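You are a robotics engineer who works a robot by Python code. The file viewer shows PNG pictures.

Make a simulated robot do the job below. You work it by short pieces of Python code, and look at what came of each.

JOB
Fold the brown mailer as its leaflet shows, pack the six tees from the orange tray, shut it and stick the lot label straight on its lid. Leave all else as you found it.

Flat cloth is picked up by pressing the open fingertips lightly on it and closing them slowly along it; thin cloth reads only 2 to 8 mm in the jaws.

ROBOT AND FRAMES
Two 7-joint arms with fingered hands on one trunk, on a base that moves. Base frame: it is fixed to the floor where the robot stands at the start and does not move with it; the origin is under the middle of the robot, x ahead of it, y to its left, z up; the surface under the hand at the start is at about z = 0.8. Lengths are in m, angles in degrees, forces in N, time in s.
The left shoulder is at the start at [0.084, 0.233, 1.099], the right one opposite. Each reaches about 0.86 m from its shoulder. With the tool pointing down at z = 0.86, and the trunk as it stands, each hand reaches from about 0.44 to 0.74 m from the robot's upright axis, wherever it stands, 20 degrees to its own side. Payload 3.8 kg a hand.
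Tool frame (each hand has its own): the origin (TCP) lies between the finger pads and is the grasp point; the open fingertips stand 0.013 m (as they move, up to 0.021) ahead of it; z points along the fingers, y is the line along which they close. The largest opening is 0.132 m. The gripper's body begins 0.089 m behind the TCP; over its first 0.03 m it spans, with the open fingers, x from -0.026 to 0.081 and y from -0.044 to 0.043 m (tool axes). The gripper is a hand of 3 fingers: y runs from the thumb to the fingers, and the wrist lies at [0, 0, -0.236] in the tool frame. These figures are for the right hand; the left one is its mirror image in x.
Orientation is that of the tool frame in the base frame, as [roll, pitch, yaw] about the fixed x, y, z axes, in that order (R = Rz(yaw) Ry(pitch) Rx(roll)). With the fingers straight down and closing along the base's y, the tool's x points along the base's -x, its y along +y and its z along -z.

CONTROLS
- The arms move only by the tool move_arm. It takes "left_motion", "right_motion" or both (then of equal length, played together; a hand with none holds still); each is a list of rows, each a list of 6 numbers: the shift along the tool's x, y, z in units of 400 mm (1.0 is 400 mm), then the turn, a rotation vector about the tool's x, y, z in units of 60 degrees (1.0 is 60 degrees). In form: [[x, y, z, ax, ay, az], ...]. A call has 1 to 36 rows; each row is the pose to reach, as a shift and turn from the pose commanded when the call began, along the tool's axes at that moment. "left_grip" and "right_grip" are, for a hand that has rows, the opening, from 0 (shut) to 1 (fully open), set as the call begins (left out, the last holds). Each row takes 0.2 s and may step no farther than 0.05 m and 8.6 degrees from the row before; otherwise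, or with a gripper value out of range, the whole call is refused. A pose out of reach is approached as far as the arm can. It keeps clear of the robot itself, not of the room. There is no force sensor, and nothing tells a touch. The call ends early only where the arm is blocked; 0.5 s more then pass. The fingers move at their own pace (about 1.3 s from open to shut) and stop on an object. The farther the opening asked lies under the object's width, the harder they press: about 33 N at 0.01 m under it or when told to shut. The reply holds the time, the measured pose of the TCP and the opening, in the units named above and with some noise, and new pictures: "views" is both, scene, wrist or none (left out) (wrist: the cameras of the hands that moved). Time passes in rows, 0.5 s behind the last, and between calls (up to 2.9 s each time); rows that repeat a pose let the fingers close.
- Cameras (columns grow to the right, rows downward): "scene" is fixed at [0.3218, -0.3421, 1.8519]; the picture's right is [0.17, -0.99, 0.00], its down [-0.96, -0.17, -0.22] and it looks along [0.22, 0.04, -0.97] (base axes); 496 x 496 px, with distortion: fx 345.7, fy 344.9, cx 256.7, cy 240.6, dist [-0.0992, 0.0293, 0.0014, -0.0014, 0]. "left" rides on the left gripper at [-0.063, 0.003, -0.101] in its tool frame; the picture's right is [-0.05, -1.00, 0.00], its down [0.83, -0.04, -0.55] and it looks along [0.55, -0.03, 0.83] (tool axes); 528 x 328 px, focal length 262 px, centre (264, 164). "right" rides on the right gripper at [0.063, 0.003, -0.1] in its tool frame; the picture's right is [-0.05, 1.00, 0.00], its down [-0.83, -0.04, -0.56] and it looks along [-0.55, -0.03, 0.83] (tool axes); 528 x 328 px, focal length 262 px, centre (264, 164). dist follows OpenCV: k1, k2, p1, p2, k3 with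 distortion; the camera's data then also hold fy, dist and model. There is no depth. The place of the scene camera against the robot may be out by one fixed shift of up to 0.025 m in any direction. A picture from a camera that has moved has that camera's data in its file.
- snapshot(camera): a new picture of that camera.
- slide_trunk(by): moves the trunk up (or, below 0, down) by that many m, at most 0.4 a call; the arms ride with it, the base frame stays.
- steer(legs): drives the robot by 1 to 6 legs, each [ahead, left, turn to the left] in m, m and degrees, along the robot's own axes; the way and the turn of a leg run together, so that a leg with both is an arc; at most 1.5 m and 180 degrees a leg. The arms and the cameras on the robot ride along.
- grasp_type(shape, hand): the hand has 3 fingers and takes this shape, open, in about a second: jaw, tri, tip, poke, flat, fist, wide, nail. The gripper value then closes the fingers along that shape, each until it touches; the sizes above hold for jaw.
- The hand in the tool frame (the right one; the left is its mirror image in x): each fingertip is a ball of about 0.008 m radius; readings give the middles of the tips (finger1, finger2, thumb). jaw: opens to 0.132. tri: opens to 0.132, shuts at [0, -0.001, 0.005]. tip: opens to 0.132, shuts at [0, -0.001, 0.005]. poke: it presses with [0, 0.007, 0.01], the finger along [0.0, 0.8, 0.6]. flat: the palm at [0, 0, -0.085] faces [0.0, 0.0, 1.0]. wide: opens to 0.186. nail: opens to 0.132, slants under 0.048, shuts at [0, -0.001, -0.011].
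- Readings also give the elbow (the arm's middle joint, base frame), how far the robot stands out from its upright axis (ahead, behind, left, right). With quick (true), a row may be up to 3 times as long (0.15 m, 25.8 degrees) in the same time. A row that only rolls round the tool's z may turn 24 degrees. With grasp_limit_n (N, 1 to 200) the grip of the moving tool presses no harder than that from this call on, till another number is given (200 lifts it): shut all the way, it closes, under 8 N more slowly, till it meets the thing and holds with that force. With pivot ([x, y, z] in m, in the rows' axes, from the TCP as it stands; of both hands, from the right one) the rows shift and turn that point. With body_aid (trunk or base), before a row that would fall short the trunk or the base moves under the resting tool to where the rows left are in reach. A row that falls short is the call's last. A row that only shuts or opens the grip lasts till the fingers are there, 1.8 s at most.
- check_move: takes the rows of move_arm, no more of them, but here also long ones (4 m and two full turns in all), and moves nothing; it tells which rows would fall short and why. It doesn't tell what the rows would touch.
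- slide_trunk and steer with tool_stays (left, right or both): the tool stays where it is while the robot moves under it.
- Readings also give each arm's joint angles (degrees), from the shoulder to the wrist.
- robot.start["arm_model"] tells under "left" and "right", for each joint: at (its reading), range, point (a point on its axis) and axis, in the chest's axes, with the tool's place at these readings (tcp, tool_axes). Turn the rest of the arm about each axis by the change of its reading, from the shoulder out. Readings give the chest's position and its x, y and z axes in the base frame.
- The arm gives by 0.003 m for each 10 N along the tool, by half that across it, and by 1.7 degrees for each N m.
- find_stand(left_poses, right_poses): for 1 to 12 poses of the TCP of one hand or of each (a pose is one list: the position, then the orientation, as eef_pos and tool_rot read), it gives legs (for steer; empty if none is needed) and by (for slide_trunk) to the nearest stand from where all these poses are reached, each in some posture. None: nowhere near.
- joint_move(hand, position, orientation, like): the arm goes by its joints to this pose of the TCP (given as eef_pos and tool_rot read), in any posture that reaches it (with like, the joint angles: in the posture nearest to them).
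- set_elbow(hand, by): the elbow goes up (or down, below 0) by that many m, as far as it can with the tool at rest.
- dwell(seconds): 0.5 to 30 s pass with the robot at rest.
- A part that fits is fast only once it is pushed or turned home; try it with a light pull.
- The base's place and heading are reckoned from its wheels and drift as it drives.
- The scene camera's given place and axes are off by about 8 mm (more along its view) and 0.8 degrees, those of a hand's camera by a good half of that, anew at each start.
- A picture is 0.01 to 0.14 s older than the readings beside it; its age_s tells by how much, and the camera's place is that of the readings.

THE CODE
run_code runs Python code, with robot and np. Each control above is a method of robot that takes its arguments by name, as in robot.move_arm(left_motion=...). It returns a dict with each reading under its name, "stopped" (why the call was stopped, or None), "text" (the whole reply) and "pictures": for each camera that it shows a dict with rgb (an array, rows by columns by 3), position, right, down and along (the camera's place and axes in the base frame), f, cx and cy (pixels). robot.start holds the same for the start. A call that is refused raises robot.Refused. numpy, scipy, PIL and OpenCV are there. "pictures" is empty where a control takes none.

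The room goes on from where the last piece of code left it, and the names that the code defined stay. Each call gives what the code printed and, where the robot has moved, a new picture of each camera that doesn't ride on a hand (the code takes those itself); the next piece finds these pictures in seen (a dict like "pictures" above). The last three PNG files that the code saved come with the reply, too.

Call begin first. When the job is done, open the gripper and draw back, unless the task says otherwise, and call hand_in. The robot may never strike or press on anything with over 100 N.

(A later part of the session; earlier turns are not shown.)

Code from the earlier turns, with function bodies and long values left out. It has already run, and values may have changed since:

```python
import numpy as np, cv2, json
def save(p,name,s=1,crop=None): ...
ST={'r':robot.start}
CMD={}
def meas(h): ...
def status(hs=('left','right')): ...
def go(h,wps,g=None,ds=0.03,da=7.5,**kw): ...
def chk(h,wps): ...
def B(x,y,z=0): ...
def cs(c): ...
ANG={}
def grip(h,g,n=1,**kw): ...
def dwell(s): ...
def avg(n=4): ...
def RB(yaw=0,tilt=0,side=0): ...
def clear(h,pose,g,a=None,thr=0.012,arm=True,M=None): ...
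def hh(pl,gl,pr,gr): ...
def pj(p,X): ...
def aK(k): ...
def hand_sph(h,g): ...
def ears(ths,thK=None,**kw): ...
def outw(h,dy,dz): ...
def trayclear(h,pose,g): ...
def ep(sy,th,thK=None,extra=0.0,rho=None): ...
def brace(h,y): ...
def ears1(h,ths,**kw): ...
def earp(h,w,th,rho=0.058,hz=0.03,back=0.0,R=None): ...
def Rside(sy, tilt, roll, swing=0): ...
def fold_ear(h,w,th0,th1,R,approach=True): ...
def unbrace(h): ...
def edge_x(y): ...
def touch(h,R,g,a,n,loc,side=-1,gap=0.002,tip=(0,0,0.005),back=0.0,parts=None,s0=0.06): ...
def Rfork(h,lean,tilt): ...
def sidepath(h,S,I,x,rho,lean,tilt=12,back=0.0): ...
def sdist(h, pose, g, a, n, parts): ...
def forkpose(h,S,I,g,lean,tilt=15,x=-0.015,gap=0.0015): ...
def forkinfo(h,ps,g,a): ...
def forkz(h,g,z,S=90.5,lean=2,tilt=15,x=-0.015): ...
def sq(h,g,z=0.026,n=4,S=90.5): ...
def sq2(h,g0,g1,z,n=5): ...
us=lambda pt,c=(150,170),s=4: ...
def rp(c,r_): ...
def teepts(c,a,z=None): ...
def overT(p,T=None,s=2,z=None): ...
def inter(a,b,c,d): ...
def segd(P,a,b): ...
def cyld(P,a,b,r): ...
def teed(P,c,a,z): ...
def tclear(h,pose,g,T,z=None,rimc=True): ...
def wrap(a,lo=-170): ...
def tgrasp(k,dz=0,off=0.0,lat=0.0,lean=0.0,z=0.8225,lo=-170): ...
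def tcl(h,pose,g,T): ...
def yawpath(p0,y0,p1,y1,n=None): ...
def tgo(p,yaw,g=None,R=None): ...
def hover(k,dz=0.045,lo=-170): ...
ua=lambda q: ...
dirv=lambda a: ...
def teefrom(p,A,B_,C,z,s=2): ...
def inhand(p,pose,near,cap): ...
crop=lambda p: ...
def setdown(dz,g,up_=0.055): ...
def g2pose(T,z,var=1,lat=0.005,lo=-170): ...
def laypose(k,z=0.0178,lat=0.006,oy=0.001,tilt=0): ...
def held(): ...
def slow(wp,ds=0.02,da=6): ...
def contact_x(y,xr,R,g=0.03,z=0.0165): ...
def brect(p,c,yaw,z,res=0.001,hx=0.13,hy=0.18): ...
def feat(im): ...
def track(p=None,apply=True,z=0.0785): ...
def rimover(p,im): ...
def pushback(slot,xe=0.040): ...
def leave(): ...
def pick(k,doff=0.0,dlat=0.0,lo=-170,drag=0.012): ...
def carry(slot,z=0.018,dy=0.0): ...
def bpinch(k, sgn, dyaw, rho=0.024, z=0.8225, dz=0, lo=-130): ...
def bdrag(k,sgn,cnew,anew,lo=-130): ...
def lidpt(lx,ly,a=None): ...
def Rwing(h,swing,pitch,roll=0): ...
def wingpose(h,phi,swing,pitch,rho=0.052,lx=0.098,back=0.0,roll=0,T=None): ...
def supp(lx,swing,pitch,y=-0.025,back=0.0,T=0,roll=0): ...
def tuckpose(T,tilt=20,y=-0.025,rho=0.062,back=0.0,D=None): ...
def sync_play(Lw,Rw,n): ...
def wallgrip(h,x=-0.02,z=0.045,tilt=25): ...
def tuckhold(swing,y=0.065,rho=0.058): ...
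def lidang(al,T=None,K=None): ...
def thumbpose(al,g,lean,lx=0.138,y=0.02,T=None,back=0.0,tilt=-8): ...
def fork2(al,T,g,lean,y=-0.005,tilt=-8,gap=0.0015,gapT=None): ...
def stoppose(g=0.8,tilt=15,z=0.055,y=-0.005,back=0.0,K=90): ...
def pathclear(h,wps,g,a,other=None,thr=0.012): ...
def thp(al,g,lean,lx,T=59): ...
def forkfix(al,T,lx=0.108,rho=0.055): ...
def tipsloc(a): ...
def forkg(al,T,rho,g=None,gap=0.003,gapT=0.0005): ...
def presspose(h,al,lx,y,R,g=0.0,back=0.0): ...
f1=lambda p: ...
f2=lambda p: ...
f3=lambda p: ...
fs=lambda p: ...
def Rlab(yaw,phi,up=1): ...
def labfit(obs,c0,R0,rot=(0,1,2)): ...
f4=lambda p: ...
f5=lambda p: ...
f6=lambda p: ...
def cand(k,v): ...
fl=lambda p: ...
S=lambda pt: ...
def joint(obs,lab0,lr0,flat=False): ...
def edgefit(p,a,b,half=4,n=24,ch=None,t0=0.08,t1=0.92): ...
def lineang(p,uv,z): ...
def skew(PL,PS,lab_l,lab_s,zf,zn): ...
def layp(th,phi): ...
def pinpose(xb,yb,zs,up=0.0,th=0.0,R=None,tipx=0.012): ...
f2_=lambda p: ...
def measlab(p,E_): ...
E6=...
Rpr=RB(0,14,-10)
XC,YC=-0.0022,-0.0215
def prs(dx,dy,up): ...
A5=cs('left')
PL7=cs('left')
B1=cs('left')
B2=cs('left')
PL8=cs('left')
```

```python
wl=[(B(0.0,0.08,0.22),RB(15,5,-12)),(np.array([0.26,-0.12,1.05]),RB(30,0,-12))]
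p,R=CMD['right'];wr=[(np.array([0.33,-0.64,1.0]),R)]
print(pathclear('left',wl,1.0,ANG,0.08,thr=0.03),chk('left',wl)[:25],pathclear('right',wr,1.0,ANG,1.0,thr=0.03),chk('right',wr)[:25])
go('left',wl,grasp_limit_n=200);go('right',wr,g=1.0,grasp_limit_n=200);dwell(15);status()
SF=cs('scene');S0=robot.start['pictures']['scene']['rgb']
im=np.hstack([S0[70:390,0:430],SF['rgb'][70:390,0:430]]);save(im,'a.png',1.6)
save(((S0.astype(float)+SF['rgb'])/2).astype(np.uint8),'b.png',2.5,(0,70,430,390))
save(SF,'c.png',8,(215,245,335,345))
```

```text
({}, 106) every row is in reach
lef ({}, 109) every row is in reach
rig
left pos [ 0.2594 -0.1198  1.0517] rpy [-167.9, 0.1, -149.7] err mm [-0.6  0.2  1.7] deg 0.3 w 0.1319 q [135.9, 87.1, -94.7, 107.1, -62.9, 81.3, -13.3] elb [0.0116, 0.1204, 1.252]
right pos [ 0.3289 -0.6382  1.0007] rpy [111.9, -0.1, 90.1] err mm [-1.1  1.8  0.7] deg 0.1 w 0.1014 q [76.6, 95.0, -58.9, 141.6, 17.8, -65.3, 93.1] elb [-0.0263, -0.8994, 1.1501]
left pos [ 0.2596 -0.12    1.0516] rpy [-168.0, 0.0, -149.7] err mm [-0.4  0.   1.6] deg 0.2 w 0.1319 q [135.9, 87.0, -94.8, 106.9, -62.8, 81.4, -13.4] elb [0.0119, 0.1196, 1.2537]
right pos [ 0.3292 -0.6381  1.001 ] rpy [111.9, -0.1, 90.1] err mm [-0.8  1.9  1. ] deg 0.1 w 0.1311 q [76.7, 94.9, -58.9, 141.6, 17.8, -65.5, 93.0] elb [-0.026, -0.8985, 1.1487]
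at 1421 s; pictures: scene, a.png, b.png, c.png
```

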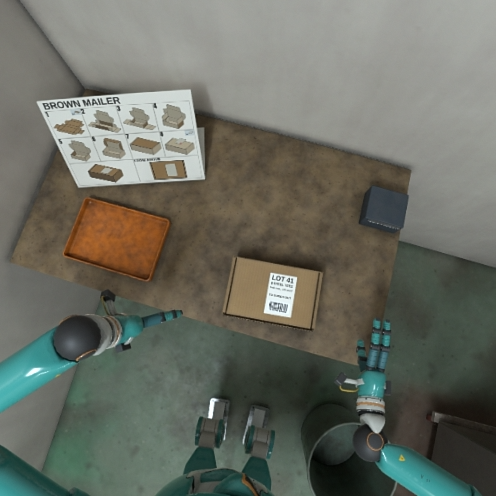

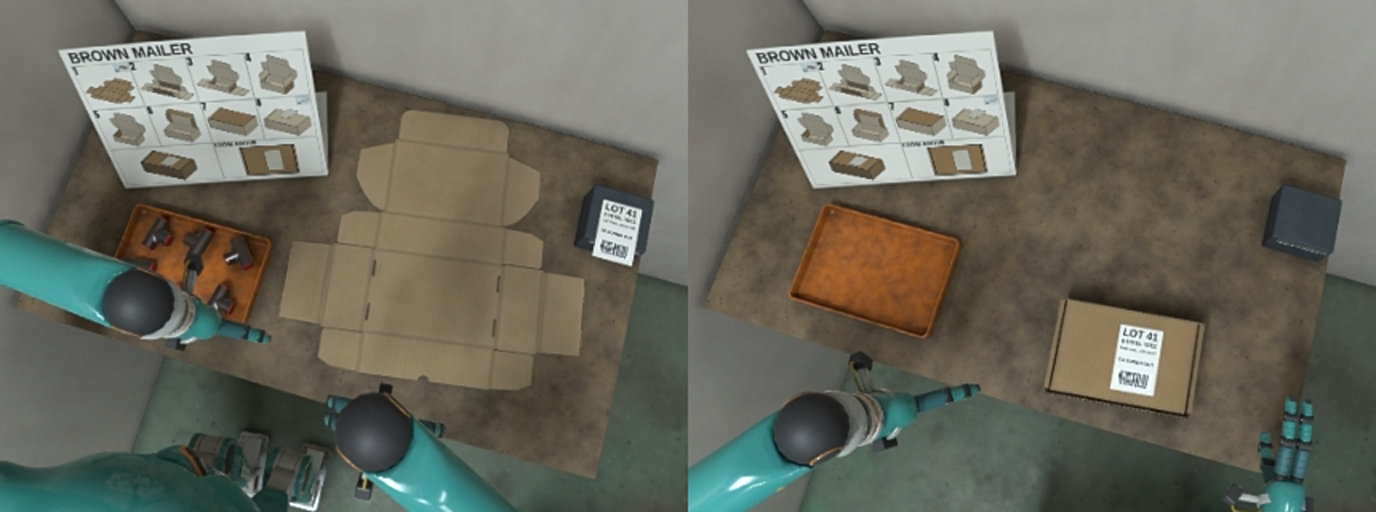

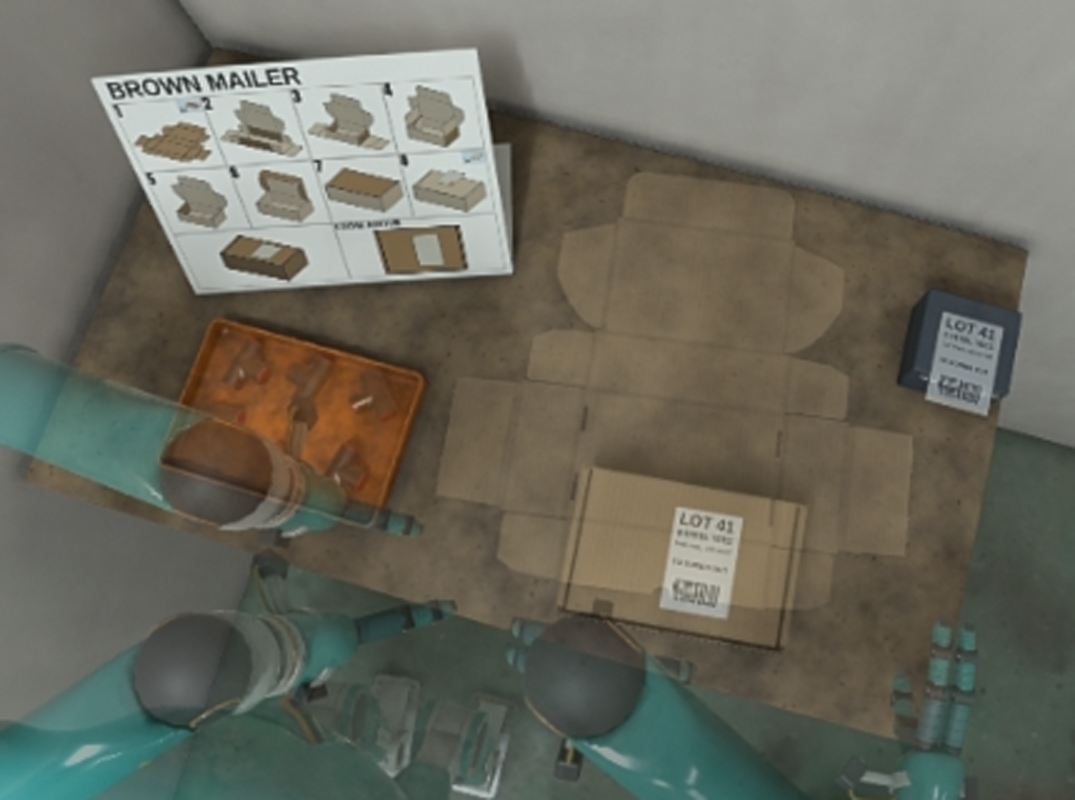

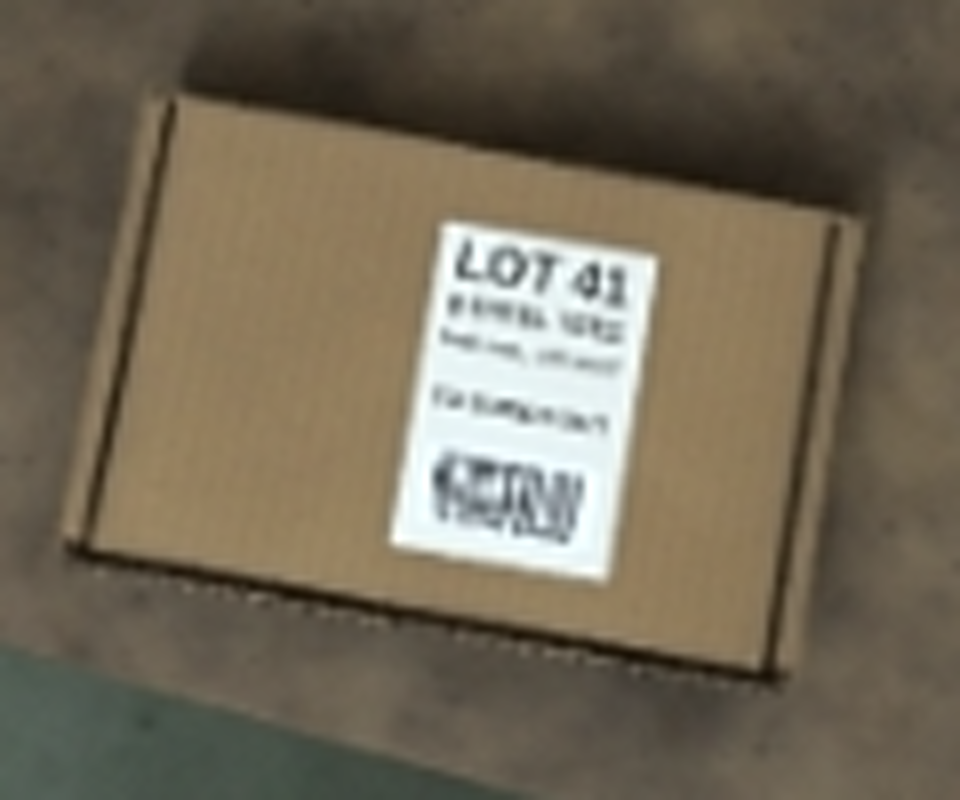

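Request:
hand_in()

```text
Handed in.
```

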